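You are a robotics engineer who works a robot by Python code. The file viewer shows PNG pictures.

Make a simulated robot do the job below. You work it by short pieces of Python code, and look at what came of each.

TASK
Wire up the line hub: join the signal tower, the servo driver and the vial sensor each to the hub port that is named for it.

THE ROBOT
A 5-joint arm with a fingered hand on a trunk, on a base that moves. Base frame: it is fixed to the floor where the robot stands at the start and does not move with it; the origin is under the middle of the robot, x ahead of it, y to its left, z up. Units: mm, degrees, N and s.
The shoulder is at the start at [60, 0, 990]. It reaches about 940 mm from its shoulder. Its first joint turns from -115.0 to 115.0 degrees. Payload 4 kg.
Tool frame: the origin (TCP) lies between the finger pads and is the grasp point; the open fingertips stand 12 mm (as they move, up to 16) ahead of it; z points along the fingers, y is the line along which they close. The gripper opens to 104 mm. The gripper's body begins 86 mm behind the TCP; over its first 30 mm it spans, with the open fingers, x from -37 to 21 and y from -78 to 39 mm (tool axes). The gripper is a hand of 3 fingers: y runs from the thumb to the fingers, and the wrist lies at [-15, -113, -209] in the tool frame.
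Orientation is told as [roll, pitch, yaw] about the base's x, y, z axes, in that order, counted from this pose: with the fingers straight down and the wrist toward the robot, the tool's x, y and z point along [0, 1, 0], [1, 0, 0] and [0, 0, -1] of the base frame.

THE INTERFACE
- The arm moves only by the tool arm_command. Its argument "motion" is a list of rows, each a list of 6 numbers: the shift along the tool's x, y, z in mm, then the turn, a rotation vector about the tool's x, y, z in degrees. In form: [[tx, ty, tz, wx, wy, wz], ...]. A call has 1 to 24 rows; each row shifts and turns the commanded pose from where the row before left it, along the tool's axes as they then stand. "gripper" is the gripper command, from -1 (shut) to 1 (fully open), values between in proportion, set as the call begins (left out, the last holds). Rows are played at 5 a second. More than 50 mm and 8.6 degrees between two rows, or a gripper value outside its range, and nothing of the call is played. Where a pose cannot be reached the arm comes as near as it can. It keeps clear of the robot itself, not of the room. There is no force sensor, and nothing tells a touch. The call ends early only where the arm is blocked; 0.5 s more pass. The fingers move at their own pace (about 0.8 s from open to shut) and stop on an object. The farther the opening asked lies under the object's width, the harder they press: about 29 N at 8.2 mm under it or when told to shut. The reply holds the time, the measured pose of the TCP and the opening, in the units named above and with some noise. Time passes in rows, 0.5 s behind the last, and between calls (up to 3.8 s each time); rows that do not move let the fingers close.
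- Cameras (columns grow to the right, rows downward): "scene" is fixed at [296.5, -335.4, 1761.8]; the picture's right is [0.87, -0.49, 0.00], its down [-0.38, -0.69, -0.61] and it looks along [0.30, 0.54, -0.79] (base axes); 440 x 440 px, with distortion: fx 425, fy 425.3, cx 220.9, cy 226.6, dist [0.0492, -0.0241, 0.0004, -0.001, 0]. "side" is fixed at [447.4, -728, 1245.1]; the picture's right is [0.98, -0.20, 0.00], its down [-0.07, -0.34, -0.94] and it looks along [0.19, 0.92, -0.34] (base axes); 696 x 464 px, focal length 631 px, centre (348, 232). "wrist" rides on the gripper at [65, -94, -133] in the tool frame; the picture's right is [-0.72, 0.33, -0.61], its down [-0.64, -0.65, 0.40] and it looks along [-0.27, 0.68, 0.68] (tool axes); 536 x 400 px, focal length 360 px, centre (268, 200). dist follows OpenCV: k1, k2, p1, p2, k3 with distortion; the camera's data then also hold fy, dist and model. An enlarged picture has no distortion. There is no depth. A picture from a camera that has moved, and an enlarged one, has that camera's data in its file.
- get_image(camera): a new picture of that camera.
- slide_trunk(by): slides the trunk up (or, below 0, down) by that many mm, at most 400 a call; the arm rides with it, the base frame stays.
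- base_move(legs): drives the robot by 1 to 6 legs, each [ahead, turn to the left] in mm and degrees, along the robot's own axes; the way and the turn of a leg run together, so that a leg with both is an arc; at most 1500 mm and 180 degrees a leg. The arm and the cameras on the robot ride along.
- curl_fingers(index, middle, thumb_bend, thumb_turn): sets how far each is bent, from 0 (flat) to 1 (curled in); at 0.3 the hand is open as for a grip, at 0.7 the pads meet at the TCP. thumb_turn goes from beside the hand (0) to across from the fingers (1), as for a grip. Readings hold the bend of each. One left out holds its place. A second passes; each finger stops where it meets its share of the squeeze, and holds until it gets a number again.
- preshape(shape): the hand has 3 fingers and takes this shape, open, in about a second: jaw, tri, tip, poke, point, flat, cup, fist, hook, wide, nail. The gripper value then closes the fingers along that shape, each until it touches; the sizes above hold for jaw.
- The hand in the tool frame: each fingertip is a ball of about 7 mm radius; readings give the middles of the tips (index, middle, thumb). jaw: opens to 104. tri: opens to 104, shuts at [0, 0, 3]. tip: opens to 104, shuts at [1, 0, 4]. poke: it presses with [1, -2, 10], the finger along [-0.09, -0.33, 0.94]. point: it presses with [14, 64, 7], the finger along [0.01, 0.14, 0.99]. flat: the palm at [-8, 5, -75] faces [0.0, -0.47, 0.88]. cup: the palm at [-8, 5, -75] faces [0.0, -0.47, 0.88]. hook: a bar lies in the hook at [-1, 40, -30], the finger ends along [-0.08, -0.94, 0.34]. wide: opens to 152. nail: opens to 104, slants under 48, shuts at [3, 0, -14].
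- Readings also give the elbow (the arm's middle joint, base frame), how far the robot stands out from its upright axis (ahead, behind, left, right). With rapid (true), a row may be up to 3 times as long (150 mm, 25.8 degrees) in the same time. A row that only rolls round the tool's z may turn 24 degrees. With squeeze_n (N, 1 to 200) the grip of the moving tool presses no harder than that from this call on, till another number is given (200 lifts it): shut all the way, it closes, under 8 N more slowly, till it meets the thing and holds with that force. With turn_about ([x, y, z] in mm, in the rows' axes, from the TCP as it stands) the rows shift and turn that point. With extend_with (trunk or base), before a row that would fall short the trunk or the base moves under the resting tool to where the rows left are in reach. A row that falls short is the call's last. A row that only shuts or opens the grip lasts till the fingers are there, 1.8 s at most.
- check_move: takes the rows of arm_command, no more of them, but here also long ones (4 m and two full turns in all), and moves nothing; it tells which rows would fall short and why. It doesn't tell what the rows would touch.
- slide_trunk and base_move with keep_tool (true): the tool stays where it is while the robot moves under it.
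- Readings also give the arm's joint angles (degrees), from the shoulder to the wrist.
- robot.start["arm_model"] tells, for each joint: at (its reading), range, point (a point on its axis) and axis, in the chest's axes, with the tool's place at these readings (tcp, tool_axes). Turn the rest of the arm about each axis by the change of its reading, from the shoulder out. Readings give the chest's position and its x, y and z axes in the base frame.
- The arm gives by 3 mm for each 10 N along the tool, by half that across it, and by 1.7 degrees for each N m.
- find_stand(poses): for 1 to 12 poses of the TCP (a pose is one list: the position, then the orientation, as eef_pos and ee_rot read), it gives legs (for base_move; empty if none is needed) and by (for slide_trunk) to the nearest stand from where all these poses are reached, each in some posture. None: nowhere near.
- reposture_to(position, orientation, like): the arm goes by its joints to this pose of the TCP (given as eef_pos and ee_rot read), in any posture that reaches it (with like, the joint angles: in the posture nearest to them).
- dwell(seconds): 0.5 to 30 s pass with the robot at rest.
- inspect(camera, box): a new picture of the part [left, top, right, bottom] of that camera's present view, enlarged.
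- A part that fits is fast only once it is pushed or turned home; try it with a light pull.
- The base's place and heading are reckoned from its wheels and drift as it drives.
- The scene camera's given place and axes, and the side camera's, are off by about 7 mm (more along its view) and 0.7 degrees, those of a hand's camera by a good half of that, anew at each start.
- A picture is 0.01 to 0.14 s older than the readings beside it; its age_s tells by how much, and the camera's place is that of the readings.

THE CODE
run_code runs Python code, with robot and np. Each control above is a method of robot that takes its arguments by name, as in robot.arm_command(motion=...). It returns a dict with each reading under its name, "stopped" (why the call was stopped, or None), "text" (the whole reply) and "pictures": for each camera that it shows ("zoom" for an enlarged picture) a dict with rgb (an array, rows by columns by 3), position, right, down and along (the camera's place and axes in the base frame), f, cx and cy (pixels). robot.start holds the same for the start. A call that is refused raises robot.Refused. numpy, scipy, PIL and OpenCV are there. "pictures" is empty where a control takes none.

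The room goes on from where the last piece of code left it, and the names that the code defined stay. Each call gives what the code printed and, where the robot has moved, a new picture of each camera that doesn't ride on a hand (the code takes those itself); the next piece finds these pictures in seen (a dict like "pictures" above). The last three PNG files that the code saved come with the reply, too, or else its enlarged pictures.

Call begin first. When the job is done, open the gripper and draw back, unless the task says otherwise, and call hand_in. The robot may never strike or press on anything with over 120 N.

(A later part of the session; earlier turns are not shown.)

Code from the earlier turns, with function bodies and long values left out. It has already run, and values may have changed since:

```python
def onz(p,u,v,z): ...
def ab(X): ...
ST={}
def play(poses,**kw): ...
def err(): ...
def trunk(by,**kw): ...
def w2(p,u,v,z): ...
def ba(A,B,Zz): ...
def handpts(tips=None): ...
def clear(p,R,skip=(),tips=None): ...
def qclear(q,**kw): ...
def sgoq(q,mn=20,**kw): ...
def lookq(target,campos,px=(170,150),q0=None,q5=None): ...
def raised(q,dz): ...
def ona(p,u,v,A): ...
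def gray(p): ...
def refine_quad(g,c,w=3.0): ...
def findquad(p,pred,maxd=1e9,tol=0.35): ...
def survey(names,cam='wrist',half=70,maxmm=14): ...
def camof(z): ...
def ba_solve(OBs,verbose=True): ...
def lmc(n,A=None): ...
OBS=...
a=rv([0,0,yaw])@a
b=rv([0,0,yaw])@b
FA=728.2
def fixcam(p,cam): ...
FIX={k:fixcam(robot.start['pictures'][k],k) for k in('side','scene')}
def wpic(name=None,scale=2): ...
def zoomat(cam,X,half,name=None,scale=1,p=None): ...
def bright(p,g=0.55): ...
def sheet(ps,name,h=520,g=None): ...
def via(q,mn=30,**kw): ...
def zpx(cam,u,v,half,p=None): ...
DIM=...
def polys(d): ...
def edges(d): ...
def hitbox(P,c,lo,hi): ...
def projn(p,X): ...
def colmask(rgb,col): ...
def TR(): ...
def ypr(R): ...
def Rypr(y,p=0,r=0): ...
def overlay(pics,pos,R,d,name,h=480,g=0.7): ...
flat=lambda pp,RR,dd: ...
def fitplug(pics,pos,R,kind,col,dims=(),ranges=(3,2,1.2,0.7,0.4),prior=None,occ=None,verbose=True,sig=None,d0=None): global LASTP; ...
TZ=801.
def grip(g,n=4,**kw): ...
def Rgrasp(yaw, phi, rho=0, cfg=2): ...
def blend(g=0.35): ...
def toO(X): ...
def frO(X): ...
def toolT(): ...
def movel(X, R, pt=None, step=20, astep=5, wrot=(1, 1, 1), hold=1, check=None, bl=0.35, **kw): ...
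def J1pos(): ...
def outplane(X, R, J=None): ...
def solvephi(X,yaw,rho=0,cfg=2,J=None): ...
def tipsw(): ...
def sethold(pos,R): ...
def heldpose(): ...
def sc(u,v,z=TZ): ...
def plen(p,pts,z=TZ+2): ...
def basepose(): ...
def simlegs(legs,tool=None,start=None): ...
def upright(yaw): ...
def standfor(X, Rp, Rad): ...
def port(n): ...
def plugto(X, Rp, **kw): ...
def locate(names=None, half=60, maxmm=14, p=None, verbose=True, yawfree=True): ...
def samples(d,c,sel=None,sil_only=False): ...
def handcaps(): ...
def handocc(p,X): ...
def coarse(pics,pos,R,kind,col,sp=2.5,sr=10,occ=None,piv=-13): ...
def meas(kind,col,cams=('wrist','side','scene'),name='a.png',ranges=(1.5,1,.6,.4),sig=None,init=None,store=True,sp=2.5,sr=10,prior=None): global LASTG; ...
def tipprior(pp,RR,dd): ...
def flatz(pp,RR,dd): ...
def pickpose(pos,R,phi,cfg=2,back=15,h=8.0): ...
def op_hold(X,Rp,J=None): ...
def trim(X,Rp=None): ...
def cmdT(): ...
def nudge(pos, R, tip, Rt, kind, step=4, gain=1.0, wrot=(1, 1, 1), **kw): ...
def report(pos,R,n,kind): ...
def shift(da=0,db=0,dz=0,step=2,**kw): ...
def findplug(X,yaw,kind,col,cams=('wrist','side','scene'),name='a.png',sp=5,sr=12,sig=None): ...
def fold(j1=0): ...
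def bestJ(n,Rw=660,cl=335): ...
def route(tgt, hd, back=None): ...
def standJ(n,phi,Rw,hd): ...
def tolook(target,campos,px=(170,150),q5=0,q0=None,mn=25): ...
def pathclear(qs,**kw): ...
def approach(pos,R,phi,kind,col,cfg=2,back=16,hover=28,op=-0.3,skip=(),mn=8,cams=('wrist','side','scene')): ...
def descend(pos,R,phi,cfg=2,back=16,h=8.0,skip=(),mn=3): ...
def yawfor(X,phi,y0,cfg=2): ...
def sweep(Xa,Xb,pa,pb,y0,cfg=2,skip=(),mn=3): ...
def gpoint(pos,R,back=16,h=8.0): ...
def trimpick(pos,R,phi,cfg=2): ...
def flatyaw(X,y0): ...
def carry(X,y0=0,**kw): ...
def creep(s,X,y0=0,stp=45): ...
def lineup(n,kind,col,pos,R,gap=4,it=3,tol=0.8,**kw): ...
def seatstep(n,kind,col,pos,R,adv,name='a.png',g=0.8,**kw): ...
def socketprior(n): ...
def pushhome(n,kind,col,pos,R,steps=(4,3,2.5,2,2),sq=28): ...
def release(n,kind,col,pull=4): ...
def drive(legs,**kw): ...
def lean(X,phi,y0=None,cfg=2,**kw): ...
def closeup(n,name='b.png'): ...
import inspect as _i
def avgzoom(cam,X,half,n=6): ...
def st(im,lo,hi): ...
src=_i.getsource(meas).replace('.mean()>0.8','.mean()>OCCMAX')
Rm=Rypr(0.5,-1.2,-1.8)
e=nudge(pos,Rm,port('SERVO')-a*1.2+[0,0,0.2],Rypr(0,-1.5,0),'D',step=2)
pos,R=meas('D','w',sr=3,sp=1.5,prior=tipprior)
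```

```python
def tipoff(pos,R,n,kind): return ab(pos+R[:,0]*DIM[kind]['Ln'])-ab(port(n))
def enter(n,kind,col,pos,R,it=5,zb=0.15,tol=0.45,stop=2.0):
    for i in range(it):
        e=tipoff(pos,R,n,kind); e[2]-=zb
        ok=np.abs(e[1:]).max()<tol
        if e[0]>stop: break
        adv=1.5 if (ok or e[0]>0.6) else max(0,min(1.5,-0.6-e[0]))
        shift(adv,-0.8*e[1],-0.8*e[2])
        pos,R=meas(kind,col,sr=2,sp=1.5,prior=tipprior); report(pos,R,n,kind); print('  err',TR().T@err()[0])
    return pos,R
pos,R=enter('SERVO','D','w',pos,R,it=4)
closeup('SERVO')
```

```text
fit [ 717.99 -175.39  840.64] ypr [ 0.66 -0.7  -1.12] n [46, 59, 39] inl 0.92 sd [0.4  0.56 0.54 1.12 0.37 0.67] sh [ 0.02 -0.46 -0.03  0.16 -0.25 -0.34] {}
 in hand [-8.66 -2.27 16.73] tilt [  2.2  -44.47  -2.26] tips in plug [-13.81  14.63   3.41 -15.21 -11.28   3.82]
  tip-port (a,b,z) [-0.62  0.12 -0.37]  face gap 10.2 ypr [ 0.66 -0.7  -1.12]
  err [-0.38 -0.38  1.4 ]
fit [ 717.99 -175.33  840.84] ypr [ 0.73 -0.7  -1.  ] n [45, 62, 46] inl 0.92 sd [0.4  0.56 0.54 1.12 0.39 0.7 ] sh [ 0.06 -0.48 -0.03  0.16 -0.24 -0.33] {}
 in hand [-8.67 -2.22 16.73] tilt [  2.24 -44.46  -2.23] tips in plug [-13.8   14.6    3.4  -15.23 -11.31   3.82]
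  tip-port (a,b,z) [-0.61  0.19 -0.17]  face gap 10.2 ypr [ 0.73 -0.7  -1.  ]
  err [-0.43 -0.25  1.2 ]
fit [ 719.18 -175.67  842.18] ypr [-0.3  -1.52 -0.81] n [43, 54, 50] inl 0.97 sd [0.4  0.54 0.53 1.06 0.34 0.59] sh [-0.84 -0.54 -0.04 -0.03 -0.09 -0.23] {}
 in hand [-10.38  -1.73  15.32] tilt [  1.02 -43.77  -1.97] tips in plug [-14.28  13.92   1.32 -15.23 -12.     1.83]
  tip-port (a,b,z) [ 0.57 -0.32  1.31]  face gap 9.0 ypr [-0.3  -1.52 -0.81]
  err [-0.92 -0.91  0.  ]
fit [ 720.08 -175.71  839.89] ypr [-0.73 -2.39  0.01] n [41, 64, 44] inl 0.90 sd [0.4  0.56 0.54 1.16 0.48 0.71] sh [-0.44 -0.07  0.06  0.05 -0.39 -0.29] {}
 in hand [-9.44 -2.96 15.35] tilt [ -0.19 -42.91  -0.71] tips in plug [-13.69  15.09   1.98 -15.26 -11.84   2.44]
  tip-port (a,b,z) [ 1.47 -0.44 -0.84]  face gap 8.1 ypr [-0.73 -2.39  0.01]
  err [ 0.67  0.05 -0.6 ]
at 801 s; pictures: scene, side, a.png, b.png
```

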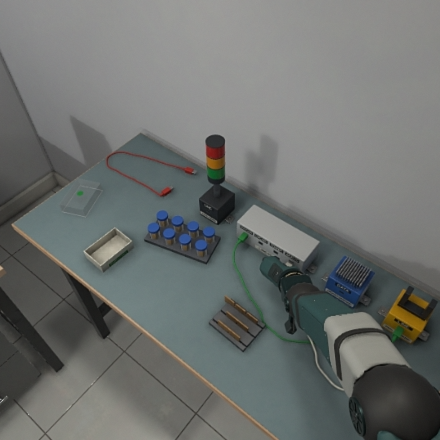

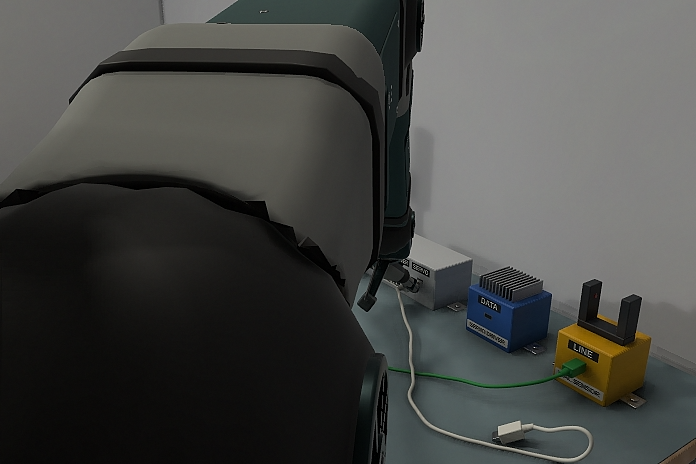

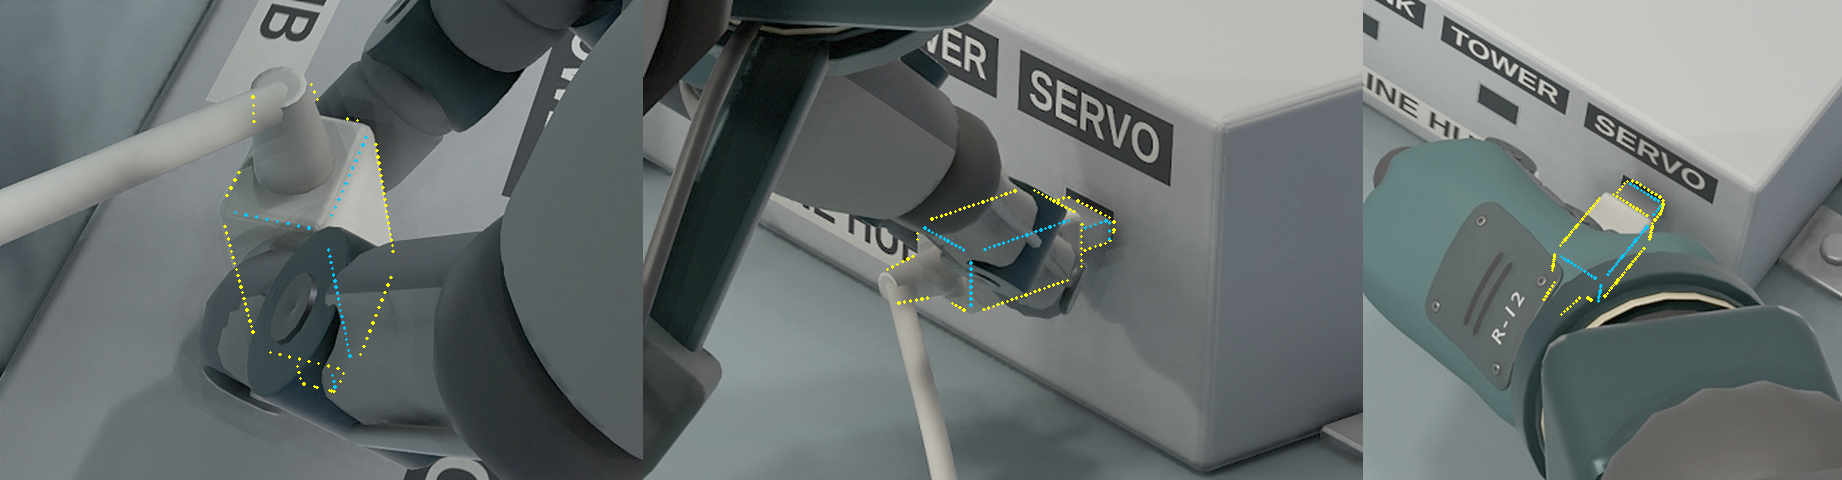

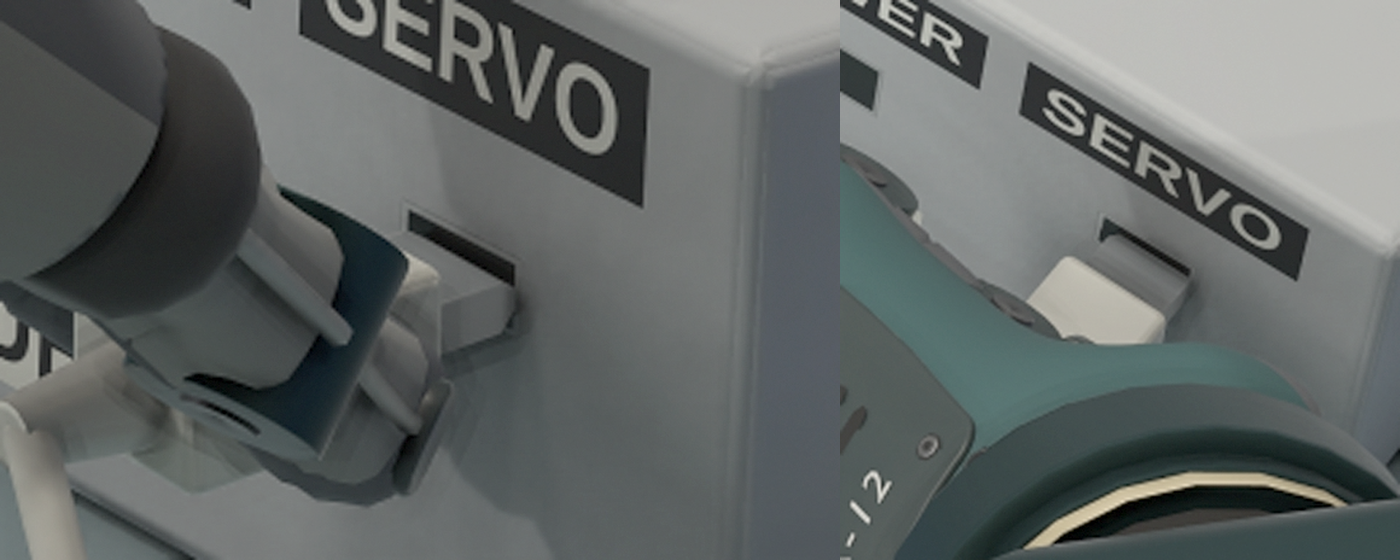

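```python
def tiny(da,db,dz,mx=0.42):
    v=np.array([da,db,dz],float); k=int(max(1,np.ceil(np.linalg.norm(v)/mx)))
    for i in range(k): shift(*(v/k))
tiny(0,0.3,0.7)
pos,R=meas('D','w',sr=2,sp=1.5,prior=tipprior); report(pos,R,'SERVO','D'); print('  err',TR().T@err()[0])
for i in range(3):
    e=tipoff(pos,R,'SERVO','D')
    tiny(0.8,-0.5*np.clip(e[1],-.6,.6),-0.5*np.clip(e[2],-.6,.6))
    pos,R=meas('D','w',sr=2,sp=1.5,prior=tipprior); report(pos,R,'SERVO','D'); print('  err',TR().T@err()[0])
closeup('SERVO')
```

```text
fit [ 719.5  -176.19  841.41] ypr [-2.17 -2.23  1.4 ] n [41, 59, 51] inl 0.95 sd [0.4  0.55 0.55 1.13 0.46 0.67] sh [-0.7  -0.49 -0.14  0.02  0.06 -0.24] {}
 in hand [-10.43  -2.34  14.9 ] tilt [ -2.97 -43.01   1.11] tips in plug [-14.49  14.1    0.61 -15.34 -12.84   1.69]
  tip-port (a,b,z) [ 0.88 -1.15  0.66]  face gap 8.7 ypr [-2.17 -2.23  1.4 ]
  err [-0.36 -1.37 -0.8 ]
fit [ 720.52 -175.12  840.58] ypr [-1.55 -2.04  2.38] n [33, 66, 43] inl 0.89 sd [0.41 0.57 0.55 1.39 0.51 0.71] sh [ 0.03 -0.58 -0.16  0.22 -0.08 -0.44] {}
 in hand [-9.39 -2.86 15.45] tilt [ -3.2  -43.17   2.51] tips in plug [-13.95  14.86   1.4  -15.08 -11.75   2.73]
  tip-port (a,b,z) [ 1.92  0.02 -0.21]  face gap 7.7 ypr [-1.55 -2.04  2.38]
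  err [ 0.28 -0.12 -0.2 ]
fit [ 720.5  -175.17  840.65] ypr [-1.59 -1.77  1.44] n [32, 64, 43] inl 0.83 sd [0.41 0.56 0.55 1.33 0.47 0.74] sh [ 0.07 -0.45 -0.15  0.23 -0.1  -0.43] {}
 in hand [-9.43 -2.88 15.25] tilt [ -2.39 -43.48   1.23] tips in plug [-13.86  14.83   1.4  -14.97 -11.79   2.29]
  tip-port (a,b,z) [ 1.89 -0.04 -0.18]  face gap 7.7 ypr [-1.59 -1.77  1.44]
  err [-0.48 -0.12 -0.4 ]
fit [ 720.48 -175.16  840.7 ] ypr [-1.36 -1.66  1.88] n [32, 63, 43] inl 0.81 sd [0.41 0.56 0.55 1.33 0.46 0.69] sh [ 0.11 -0.6  -0.14  0.23 -0.09 -0.43] {}
 in hand [-9.45 -2.86 15.2 ] tilt [ -2.58 -43.58   1.85] tips in plug [-13.78  14.88   1.21 -15.   -11.74   2.3 ]
  tip-port (a,b,z) [ 1.87  0.02 -0.15]  face gap 7.7 ypr [-1.36 -1.66  1.88]
  err [-1.25 -0.13 -0.5 ]
at 806 s; pictures: scene, side, a.png, b.png
```

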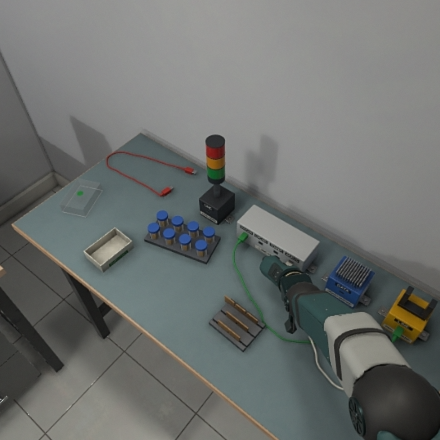

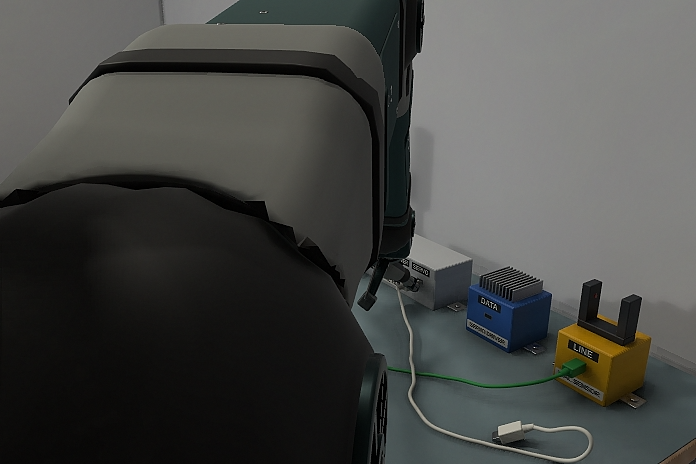

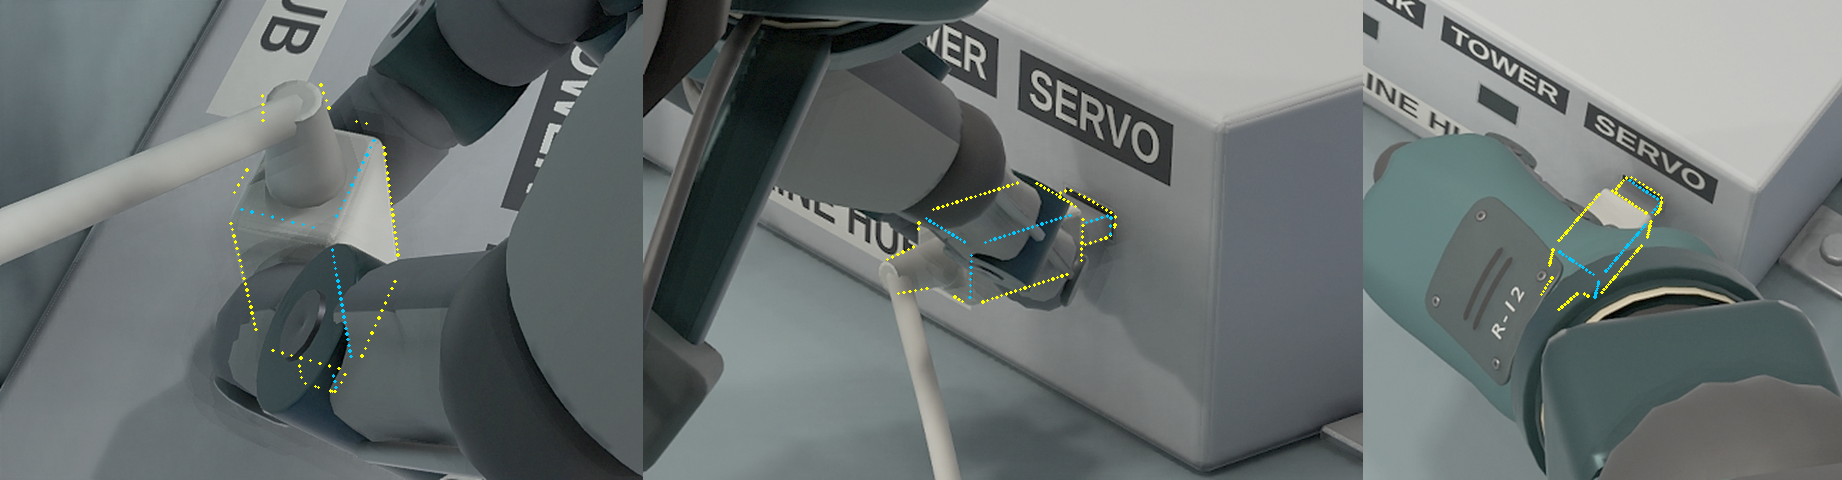

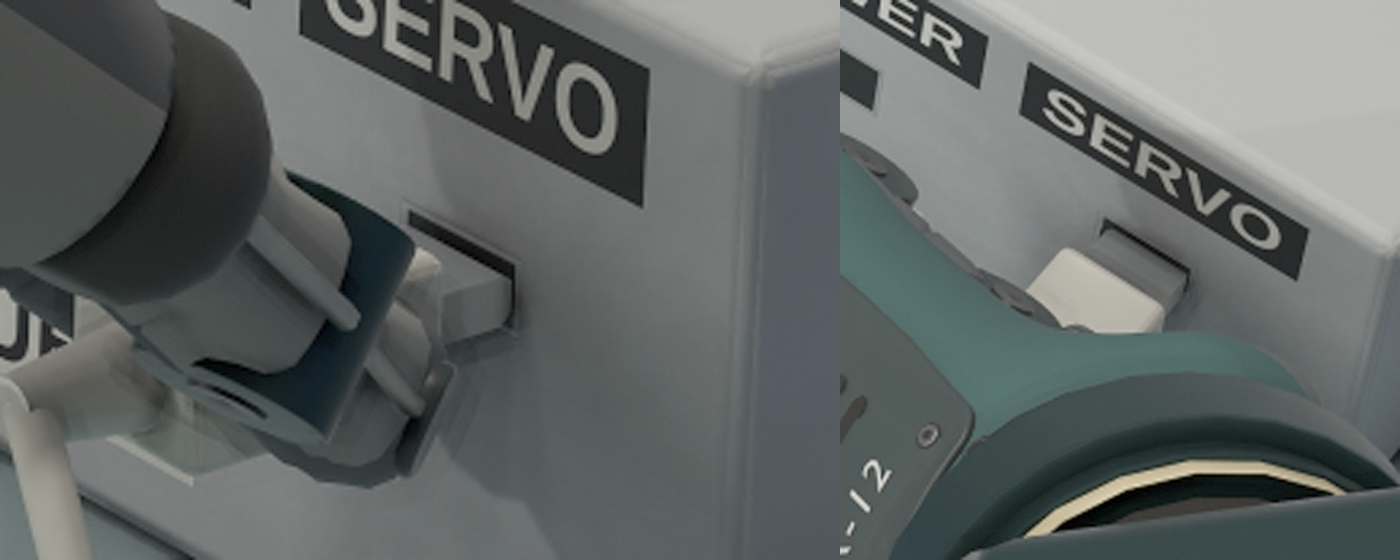

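```python
shift(1.5,0,0)
pos,R=meas('D','w',sr=3,sp=1.5,prior=tipprior); report(pos,R,'SERVO','D'); print('  err',TR().T@err()[0],ST['tips'][[0,2]].ravel())
shift(1.5,0,0)
pos,R=meas('D','w',sr=3,sp=1.5,prior=tipprior); report(pos,R,'SERVO','D'); print('  err',TR().T@err()[0],ST['tips'][[0,2]].ravel())
closeup('SERVO')
```

```text
fit [ 721.66 -175.21  840.33] ypr [-0.45 -1.26 -0.48] n [39, 53, 44] inl 0.95 sd [0.4  0.55 0.54 1.16 0.38 0.68] sh [ 0.2  -0.74  0.01  0.16 -0.11 -0.26] {}
 in hand [-9.81 -2.1  14.21] tilt [  0.75 -43.94  -1.37] tips in plug [-14.85  14.36  -0.26 -14.81 -12.26   0.77]
  tip-port (a,b,z) [ 3.05  0.11 -0.59]  face gap 6.5 ypr [-0.45 -1.26 -0.48]
  err [-1.15 -0.93 -1.8 ] [  1.2  12.3   4.3   0.2 -14.3   3.2]
fit [ 721.92 -175.01  840.17] ypr [ 1.24 -1.18  0.61] n [44, 47, 37] inl 0.93 sd [0.41 0.56 0.54 1.37 0.44 0.75] sh [ 0.43 -0.15  0.04  0.15 -0.12 -0.15] {}
 in hand [-8.32 -1.9  14.09] tilt [  1.25 -44.04   0.34] tips in plug [-13.67  12.96   0.44 -14.01 -12.03   1.95]
  tip-port (a,b,z) [ 3.31  0.59 -0.77]  face gap 6.3 ypr [ 1.24 -1.18  0.61]
  err [-1.24 -0.89 -1.  ] [  1.4  10.7   4.    0.2 -14.3   3.2]
at 807 s; pictures: scene, side, a.png, b.png
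```

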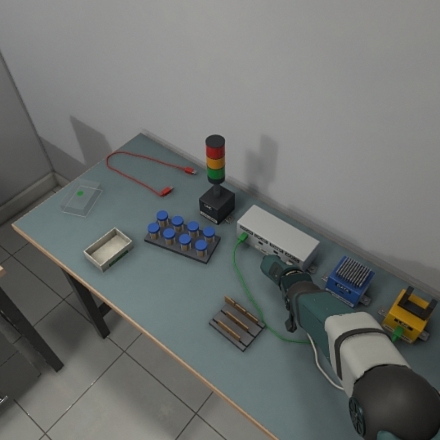

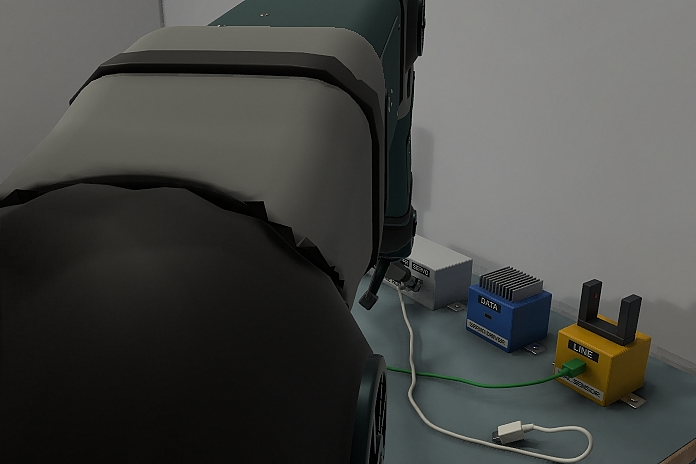

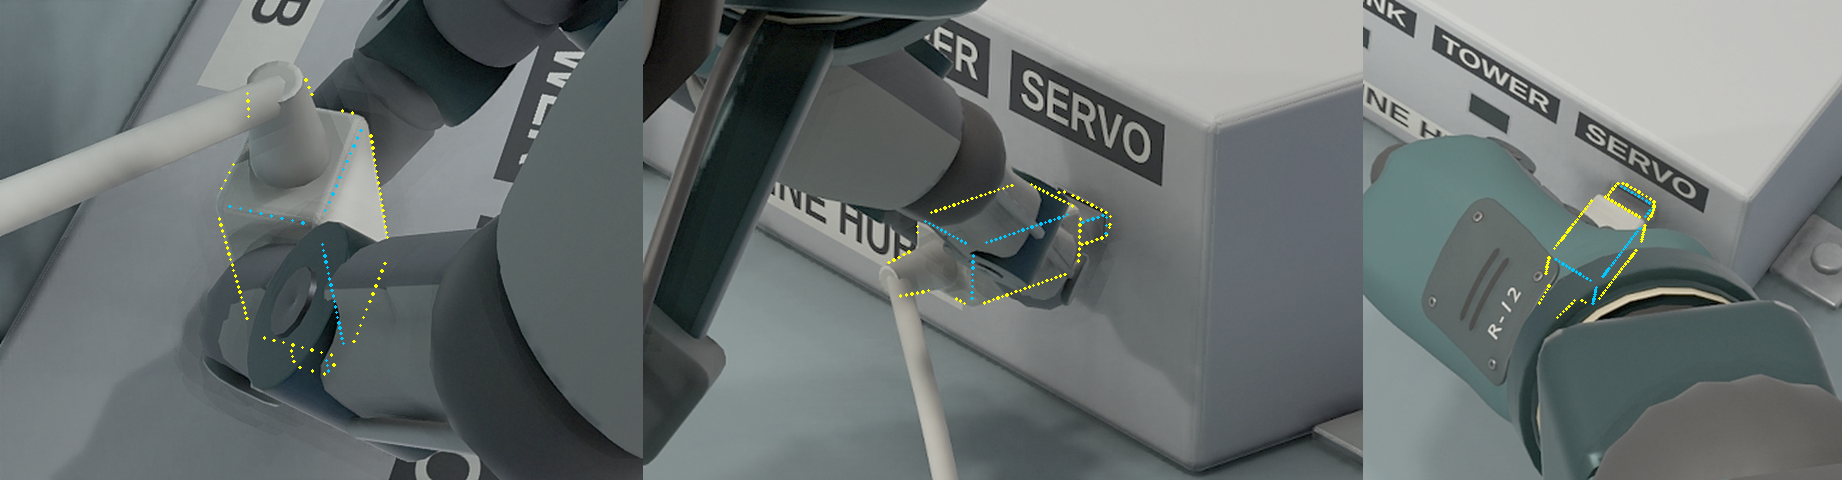

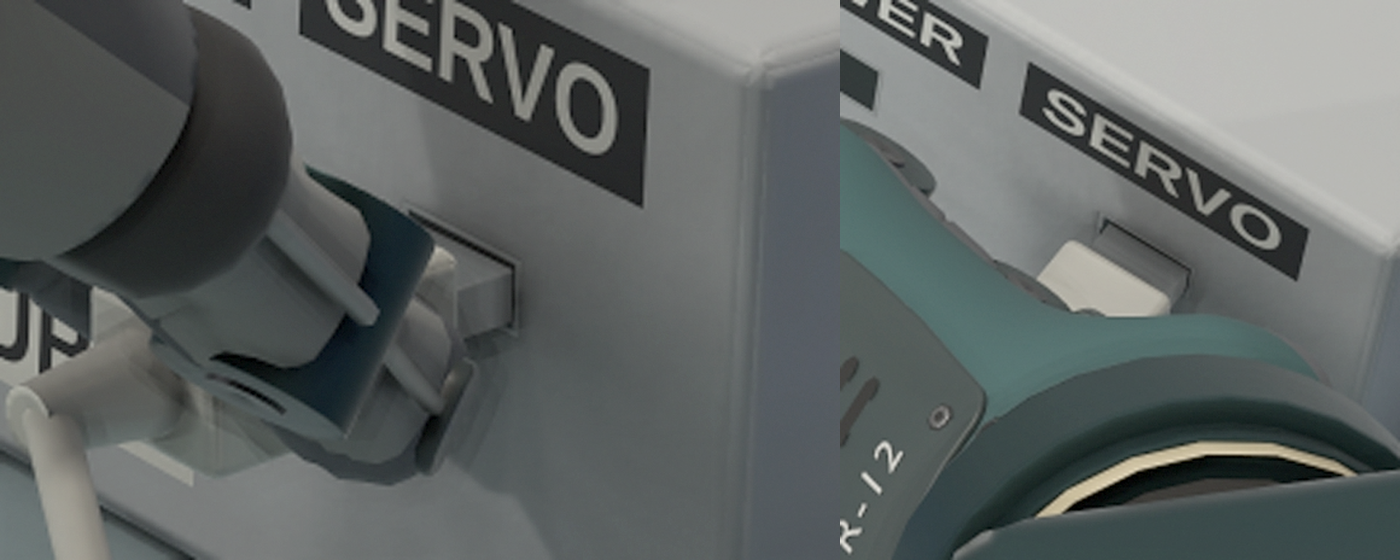

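```python
grip(-1,n=4,squeeze_n=20)
for s,db,dz in [(1.5,0,0.4),(1.5,0,0),(1.5,0,0)]:
    shift(s,db,dz)
    pos,R=meas('D','w',sr=3,sp=1.5,prior=tipprior); report(pos,R,'SERVO','D'); print('  err',TR().T@err()[0],ST['tips'][[0,2]].ravel())
closeup('SERVO')
```

```text
fit [ 722.24 -174.6   840.61] ypr [0.48 1.3  1.17] n [44, 51, 34] inl 0.92 sd [0.41 0.57 0.54 1.17 0.39 0.72] sh [-0.63 -0.78  0.13 -0.05 -0.17 -0.14] {}
 in hand [-8.13 -1.73 13.89] tilt [  0.03 -46.31   0.81] tips in plug [-13.6   12.57  -0.18 -13.71 -11.1    2.81]
  tip-port (a,b,z) [ 3.64  0.87 -0.74]  face gap 6.0 ypr [0.48 1.3  1.17]
  err [-2.15 -0.73 -0.9 ] [  1.4  10.7   4.   -0.7 -13.    2.2]
fit [ 722.79 -174.41  840.83] ypr [ 0.15  3.21 -0.52] n [41, 51, 34] inl 0.93 sd [0.41 0.56 0.54 1.12 0.41 0.8 ] sh [-0.66 -0.51  0.29 -0.13 -0.39 -0.04] {}
 in hand [-7.6  -2.02 14.32] tilt [  1.53 -48.19  -1.57] tips in plug [-13.61  12.8    0.4  -13.71 -10.95   2.74]
  tip-port (a,b,z) [ 4.18  1.01 -0.84]  face gap 5.4 ypr [ 0.15  3.21 -0.52]
  err [-2.99 -0.16  0.  ] [  1.4  10.7   4.   -0.7 -13.    2.2]
fit [ 723.77 -174.23  840.62] ypr [0.45 2.55 2.02] n [29, 49, 39] inl 0.94 sd [0.42 0.59 0.57 1.31 0.48 0.94] sh [-0.83 -0.21  0.08 -0.1  -0.2  -0.11] {}
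 in hand [-8.59 -1.23 13.47] tilt [ -0.67 -47.86   2.06] tips in plug [-13.54  12.1   -1.34 -14.54 -10.74   0.88]
  tip-port (a,b,z) [ 5.16  1.24 -0.94]  face gap 4.4 ypr [0.45 2.55 2.02]
  err [-3.67 -0.74 -1.6 ] [  1.4  10.7   4.    0.6 -12.2   2.4]
at 810 s; pictures: scene, side, a.png, b.png
```

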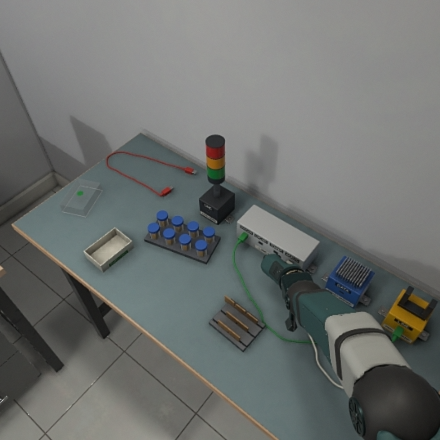

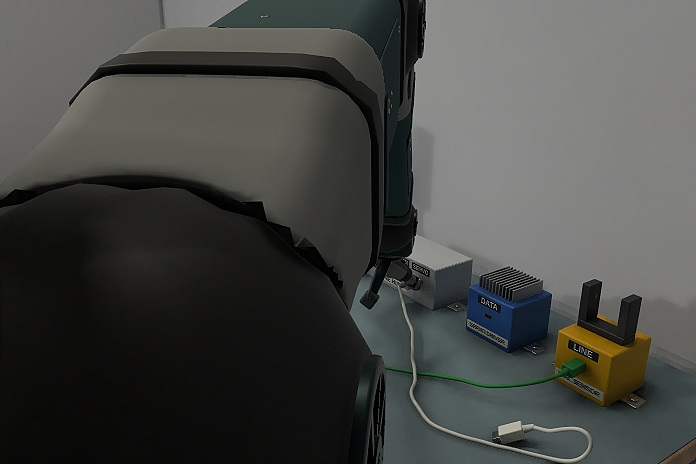

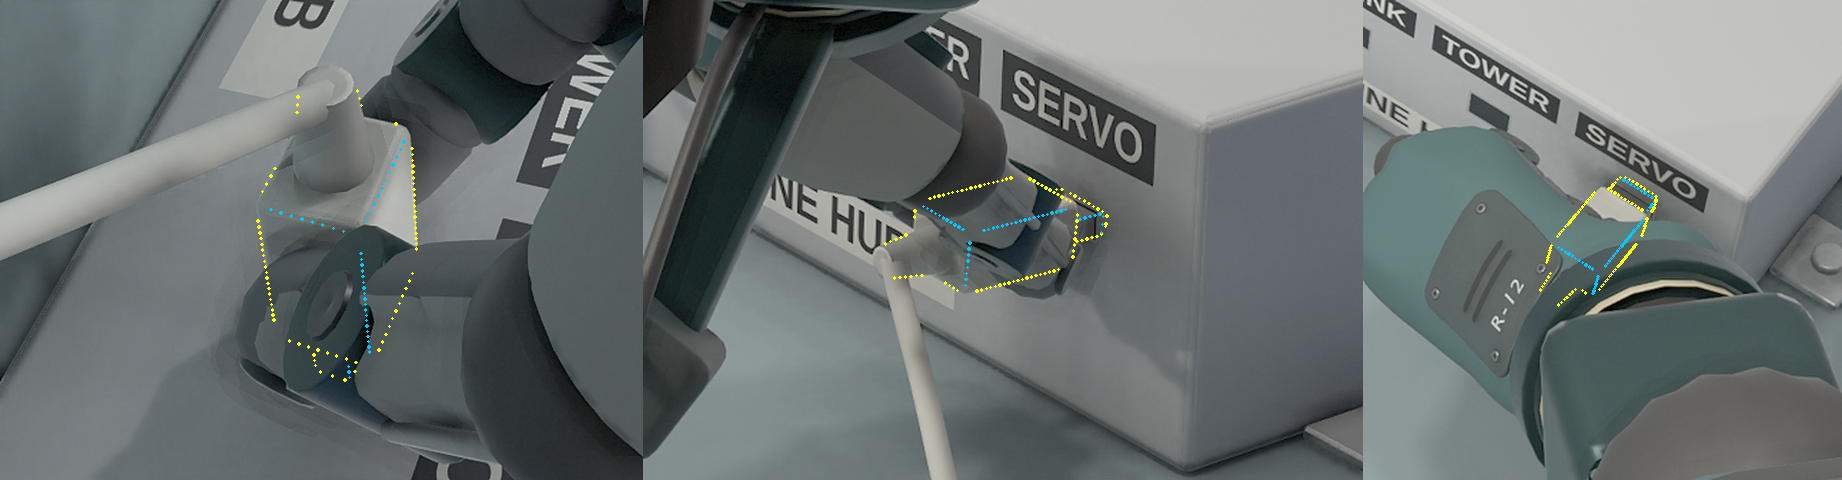

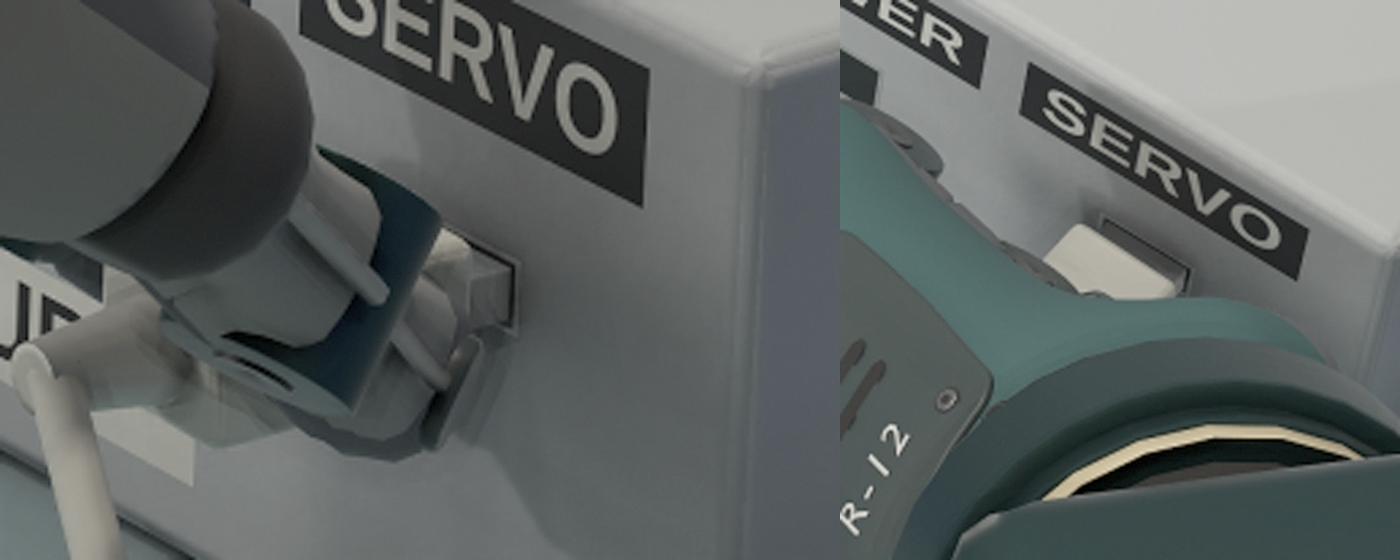

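```python
grip(-1,n=4,squeeze_n=26)
for s,db,dz in [(2,-1.0,-0.6),(2,-0.5,-0.3),(2,0,0)]:
    shift(s,db,dz)
    pos,R=meas('D','w',sr=3,sp=1.5,prior=tipprior); report(pos,R,'SERVO','D'); print('  err',TR().T@err()[0],ST['tips'][[0,2]].ravel())
    if FA-pos@a<0.6: break
closeup('SERVO')
```

```text
fit [ 724.25 -174.67  840.61] ypr [1.01 0.57 0.92] n [35, 48, 41] inl 0.94 sd [0.42 0.58 0.58 1.5  0.63 0.89] sh [ 0.25 -0.87  0.06  0.09 -0.02 -0.12] {}
 in hand [-7.86 -0.85 14.11] tilt [  1.03 -46.09   0.44] tips in plug [-13.43  11.87   0.28 -14.56 -11.     2.09]
  tip-port (a,b,z) [ 5.65  0.9  -0.62]  face gap 3.9 ypr [1.01 0.57 0.92]
  err [-5.12 -0.57 -0.1 ] [  1.4  10.7   4.    0.6 -12.2   2.4]
fit [ 727.41 -174.95  841.49] ypr [ 0.86 -0.11  0.06] n [40, 38, 34] inl 0.93 sd [0.42 0.61 0.58 1.36 0.63 1.02] sh [-0.03 -0.57  0.03  0.09 -0.14 -0.2 ] {}
 in hand [-8.91 -1.5  14.87] tilt [  1.85 -45.29  -0.63] tips in plug [-14.68  12.56   0.41 -15.12 -10.75   2.35]
  tip-port (a,b,z) [8.81 0.59 0.38]  face gap 0.8 ypr [ 0.86 -0.11  0.06]
  err [-5.18  0.32  1.  ] [  1.4  10.7   4.   -0.2 -12.6   2.6]
fit [ 728.91 -174.78  840.87] ypr [-0.12 -0.23 -0.6 ] n [47, 34, 27] inl 0.95 sd [0.44 0.59 0.58 1.28 0.58 0.96] sh [ 0.22  0.59 -0.17  0.16 -0.09 -0.21] {}
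 in hand [-7.43 -1.7  13.12] tilt [  1.42 -45.16  -1.41] tips in plug [-12.6   12.49   0.38 -12.64 -10.85   2.1 ]
  tip-port (a,b,z) [10.31  0.6  -0.22]  face gap -0.7 ypr [-0.12 -0.23 -0.6 ]
  err [-3.45  0.57  0.2 ] [  1.4  10.7   4.   -0.2 -12.6   2.6]
at 813 s; pictures: scene, side, a.png, b.png
```

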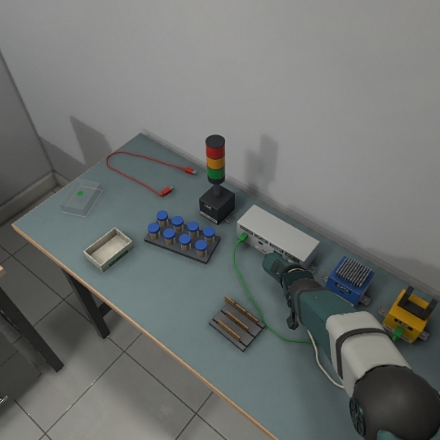

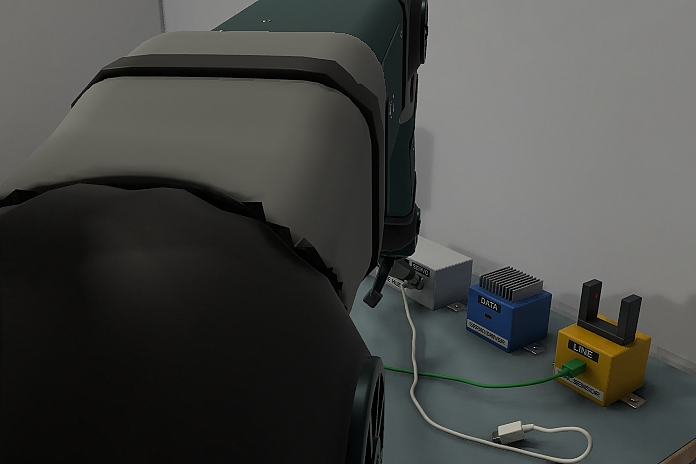

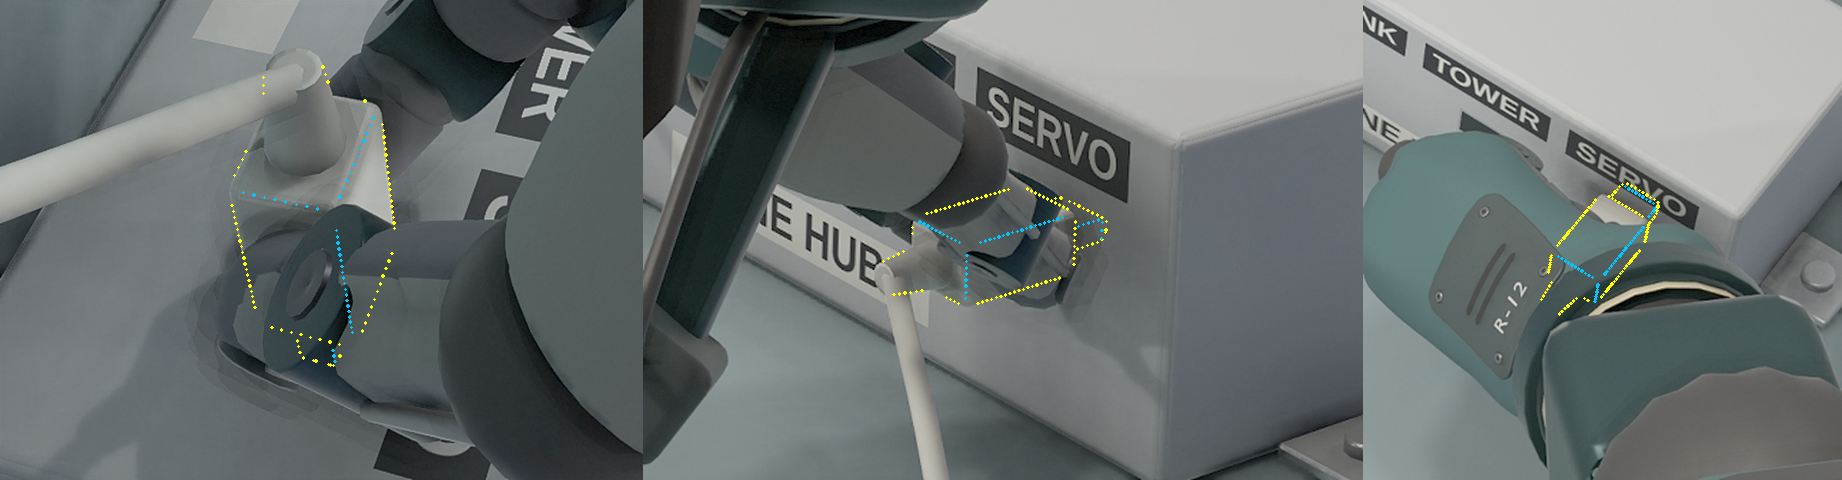

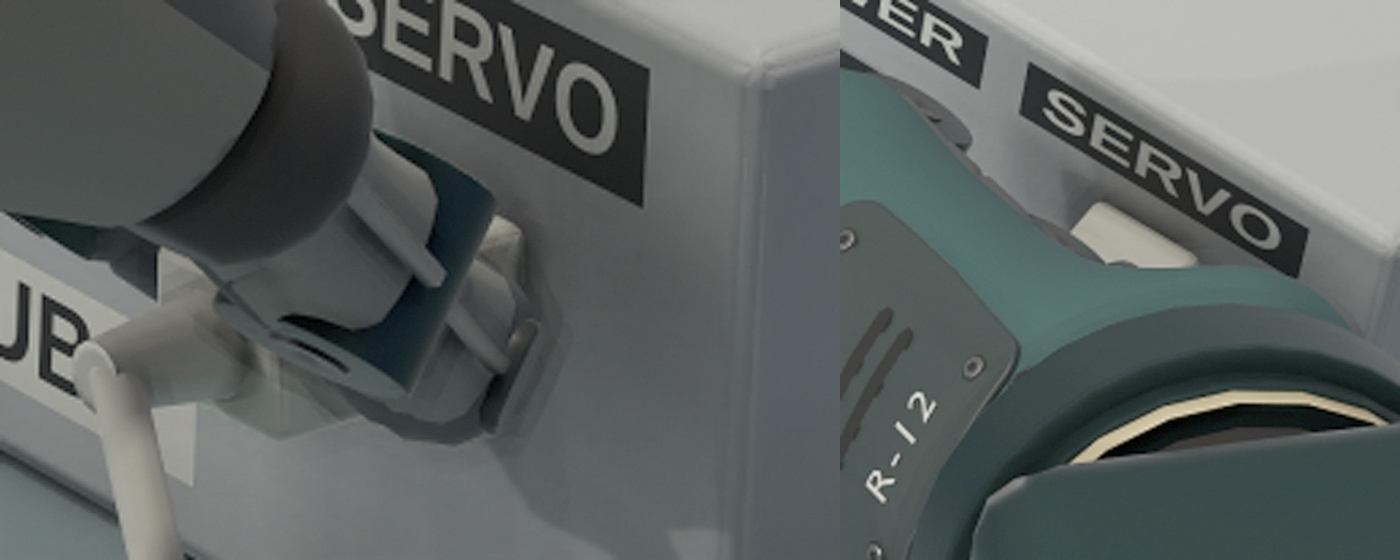

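```python
shift(2.0)
pos,R=meas('D','w',sr=3,sp=1.5,prior=tipprior); report(pos,R,'SERVO','D'); print('  err',TR().T@err()[0],ST['tips'][[0,2]].ravel())
release('SERVO','D','w')
```

```text
fit [ 729.14 -174.1   840.87] ypr [ 0.32 -0.68  0.04] n [37, 29, 26] inl 0.88 sd [0.43 0.7  0.62 1.56 0.79 1.19] sh [ 0.3   0.24 -0.18  0.19 -0.02 -0.24] {}
 in hand [-7.25 -0.84 13.09] tilt [  1.11 -44.72  -0.21] tips in plug [-12.83  12.46   0.2  -13.08 -11.04   0.7 ]
  tip-port (a,b,z) [10.54  1.35 -0.15]  face gap -0.9 ypr [ 0.32 -0.68  0.04]
  err [-5.01  0.47  0.3 ] [  1.9  11.4   3.8   1.4 -12.1   3.5]
pull err [-0.22 -2.08 -1.2 ]
31.5
fit [ 728.38 -175.5   841.09] ypr [1.06 0.47 0.82] n [107, 119] inl 0.95 sd [0.47 0.38 0.25 0.61 0.34 0.44] sh [ 0.59 -0.06 -0.04 -0.04] {}
  tip-port (a,b,z) [ 9.78  0.07 -0.12]  face gap -0.2 ypr [1.06 0.47 0.82]
at 821 s; pictures: scene, side, a.png, c.png
```

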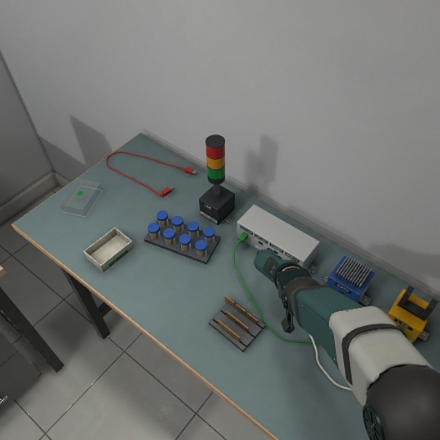

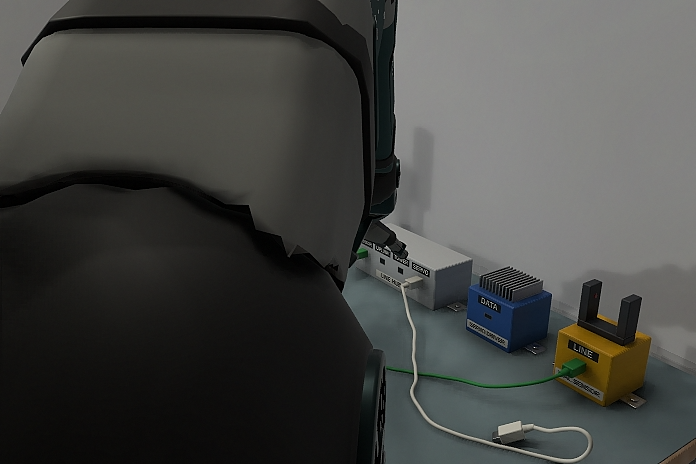

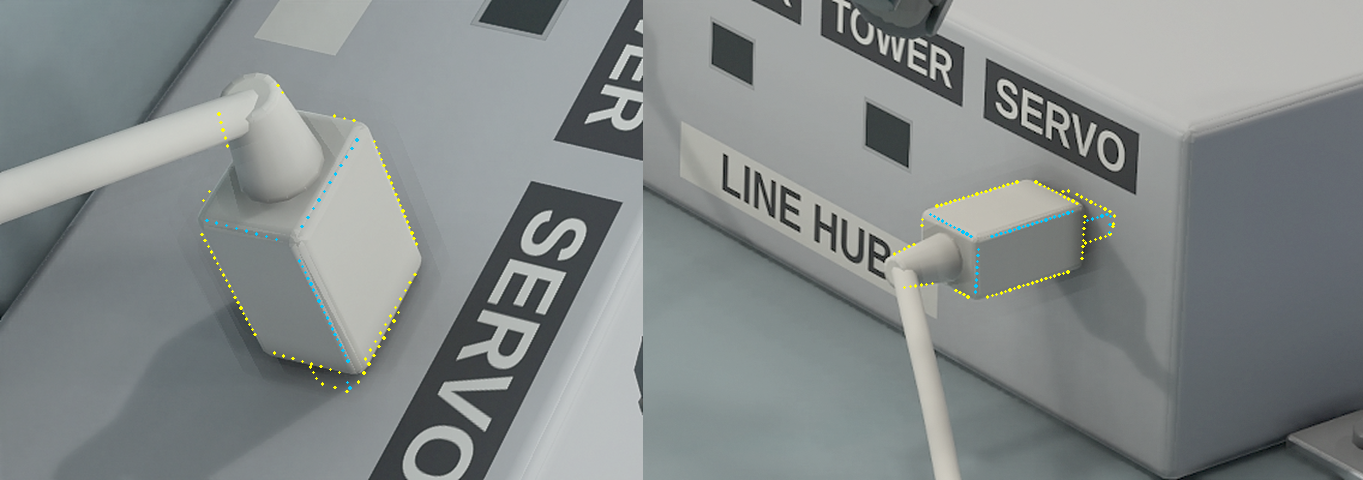

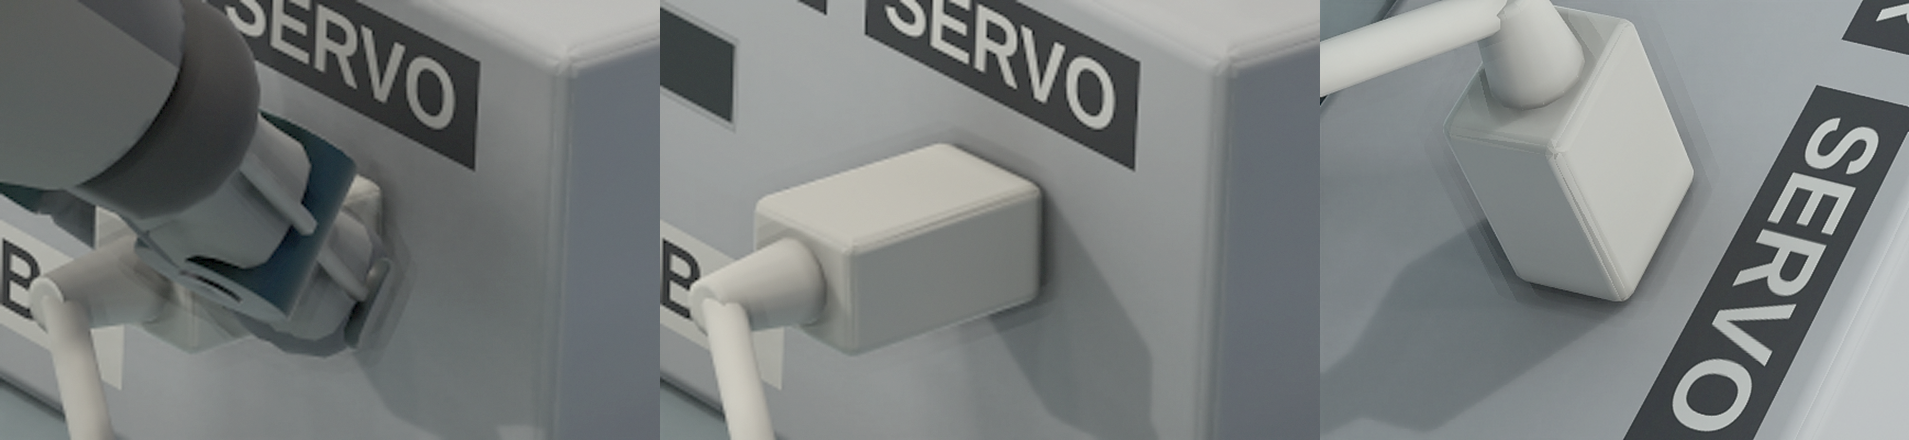

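```python
p,Rc=cmdT(); movel(p+ba(-40,0,60),Rc,pt=np.zeros(3),check=(15,()))
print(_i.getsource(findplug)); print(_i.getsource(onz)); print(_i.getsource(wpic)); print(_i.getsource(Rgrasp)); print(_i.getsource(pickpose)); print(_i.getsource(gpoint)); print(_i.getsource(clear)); print(OBS)
S=robot.get_image(camera='side')['pictures']['side']
for px in [(402,288),(411,335),(414,370),(411,398),(425,425),(470,440),(520,452),(570,460),(590,445),(580,429),(550,430),(530,428),(510,433),(495,438)]:
    print(px, ab(onz(FIX['side'],px,TZ+3)) )
```

```text
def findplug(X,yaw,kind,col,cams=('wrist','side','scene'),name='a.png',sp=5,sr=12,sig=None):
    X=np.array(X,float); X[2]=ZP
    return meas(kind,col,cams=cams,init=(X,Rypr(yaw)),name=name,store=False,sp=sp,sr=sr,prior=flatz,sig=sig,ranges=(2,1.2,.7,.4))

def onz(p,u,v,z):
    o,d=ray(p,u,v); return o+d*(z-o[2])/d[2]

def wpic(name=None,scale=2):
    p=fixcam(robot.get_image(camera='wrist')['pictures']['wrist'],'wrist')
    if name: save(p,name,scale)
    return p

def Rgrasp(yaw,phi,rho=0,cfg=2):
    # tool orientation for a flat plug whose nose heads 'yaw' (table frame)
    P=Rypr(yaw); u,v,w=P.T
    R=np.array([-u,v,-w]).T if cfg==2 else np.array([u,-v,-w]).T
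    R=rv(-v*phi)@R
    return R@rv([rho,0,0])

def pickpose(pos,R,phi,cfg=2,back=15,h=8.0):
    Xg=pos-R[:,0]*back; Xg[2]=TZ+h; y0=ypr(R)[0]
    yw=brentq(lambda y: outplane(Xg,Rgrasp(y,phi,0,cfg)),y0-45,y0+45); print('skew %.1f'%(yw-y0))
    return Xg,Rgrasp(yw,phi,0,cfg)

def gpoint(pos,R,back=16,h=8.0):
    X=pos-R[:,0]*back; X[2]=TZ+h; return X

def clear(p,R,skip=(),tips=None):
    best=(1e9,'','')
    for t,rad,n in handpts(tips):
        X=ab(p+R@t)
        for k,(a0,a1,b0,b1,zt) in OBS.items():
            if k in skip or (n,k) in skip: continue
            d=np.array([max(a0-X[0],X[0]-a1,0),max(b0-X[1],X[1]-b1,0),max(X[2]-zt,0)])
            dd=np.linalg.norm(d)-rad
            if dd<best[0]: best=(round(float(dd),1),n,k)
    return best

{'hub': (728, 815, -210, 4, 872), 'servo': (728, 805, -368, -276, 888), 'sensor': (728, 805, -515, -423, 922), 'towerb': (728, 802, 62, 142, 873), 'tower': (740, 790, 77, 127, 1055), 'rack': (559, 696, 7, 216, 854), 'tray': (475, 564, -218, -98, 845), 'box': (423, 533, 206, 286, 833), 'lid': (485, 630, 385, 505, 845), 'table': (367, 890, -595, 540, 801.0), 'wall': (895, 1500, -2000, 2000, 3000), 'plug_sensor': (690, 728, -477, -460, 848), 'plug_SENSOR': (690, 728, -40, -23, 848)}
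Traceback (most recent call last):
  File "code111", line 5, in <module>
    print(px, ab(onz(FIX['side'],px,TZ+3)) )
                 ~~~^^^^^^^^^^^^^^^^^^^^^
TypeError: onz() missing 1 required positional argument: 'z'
at 823 s; pictures: scene, side
```

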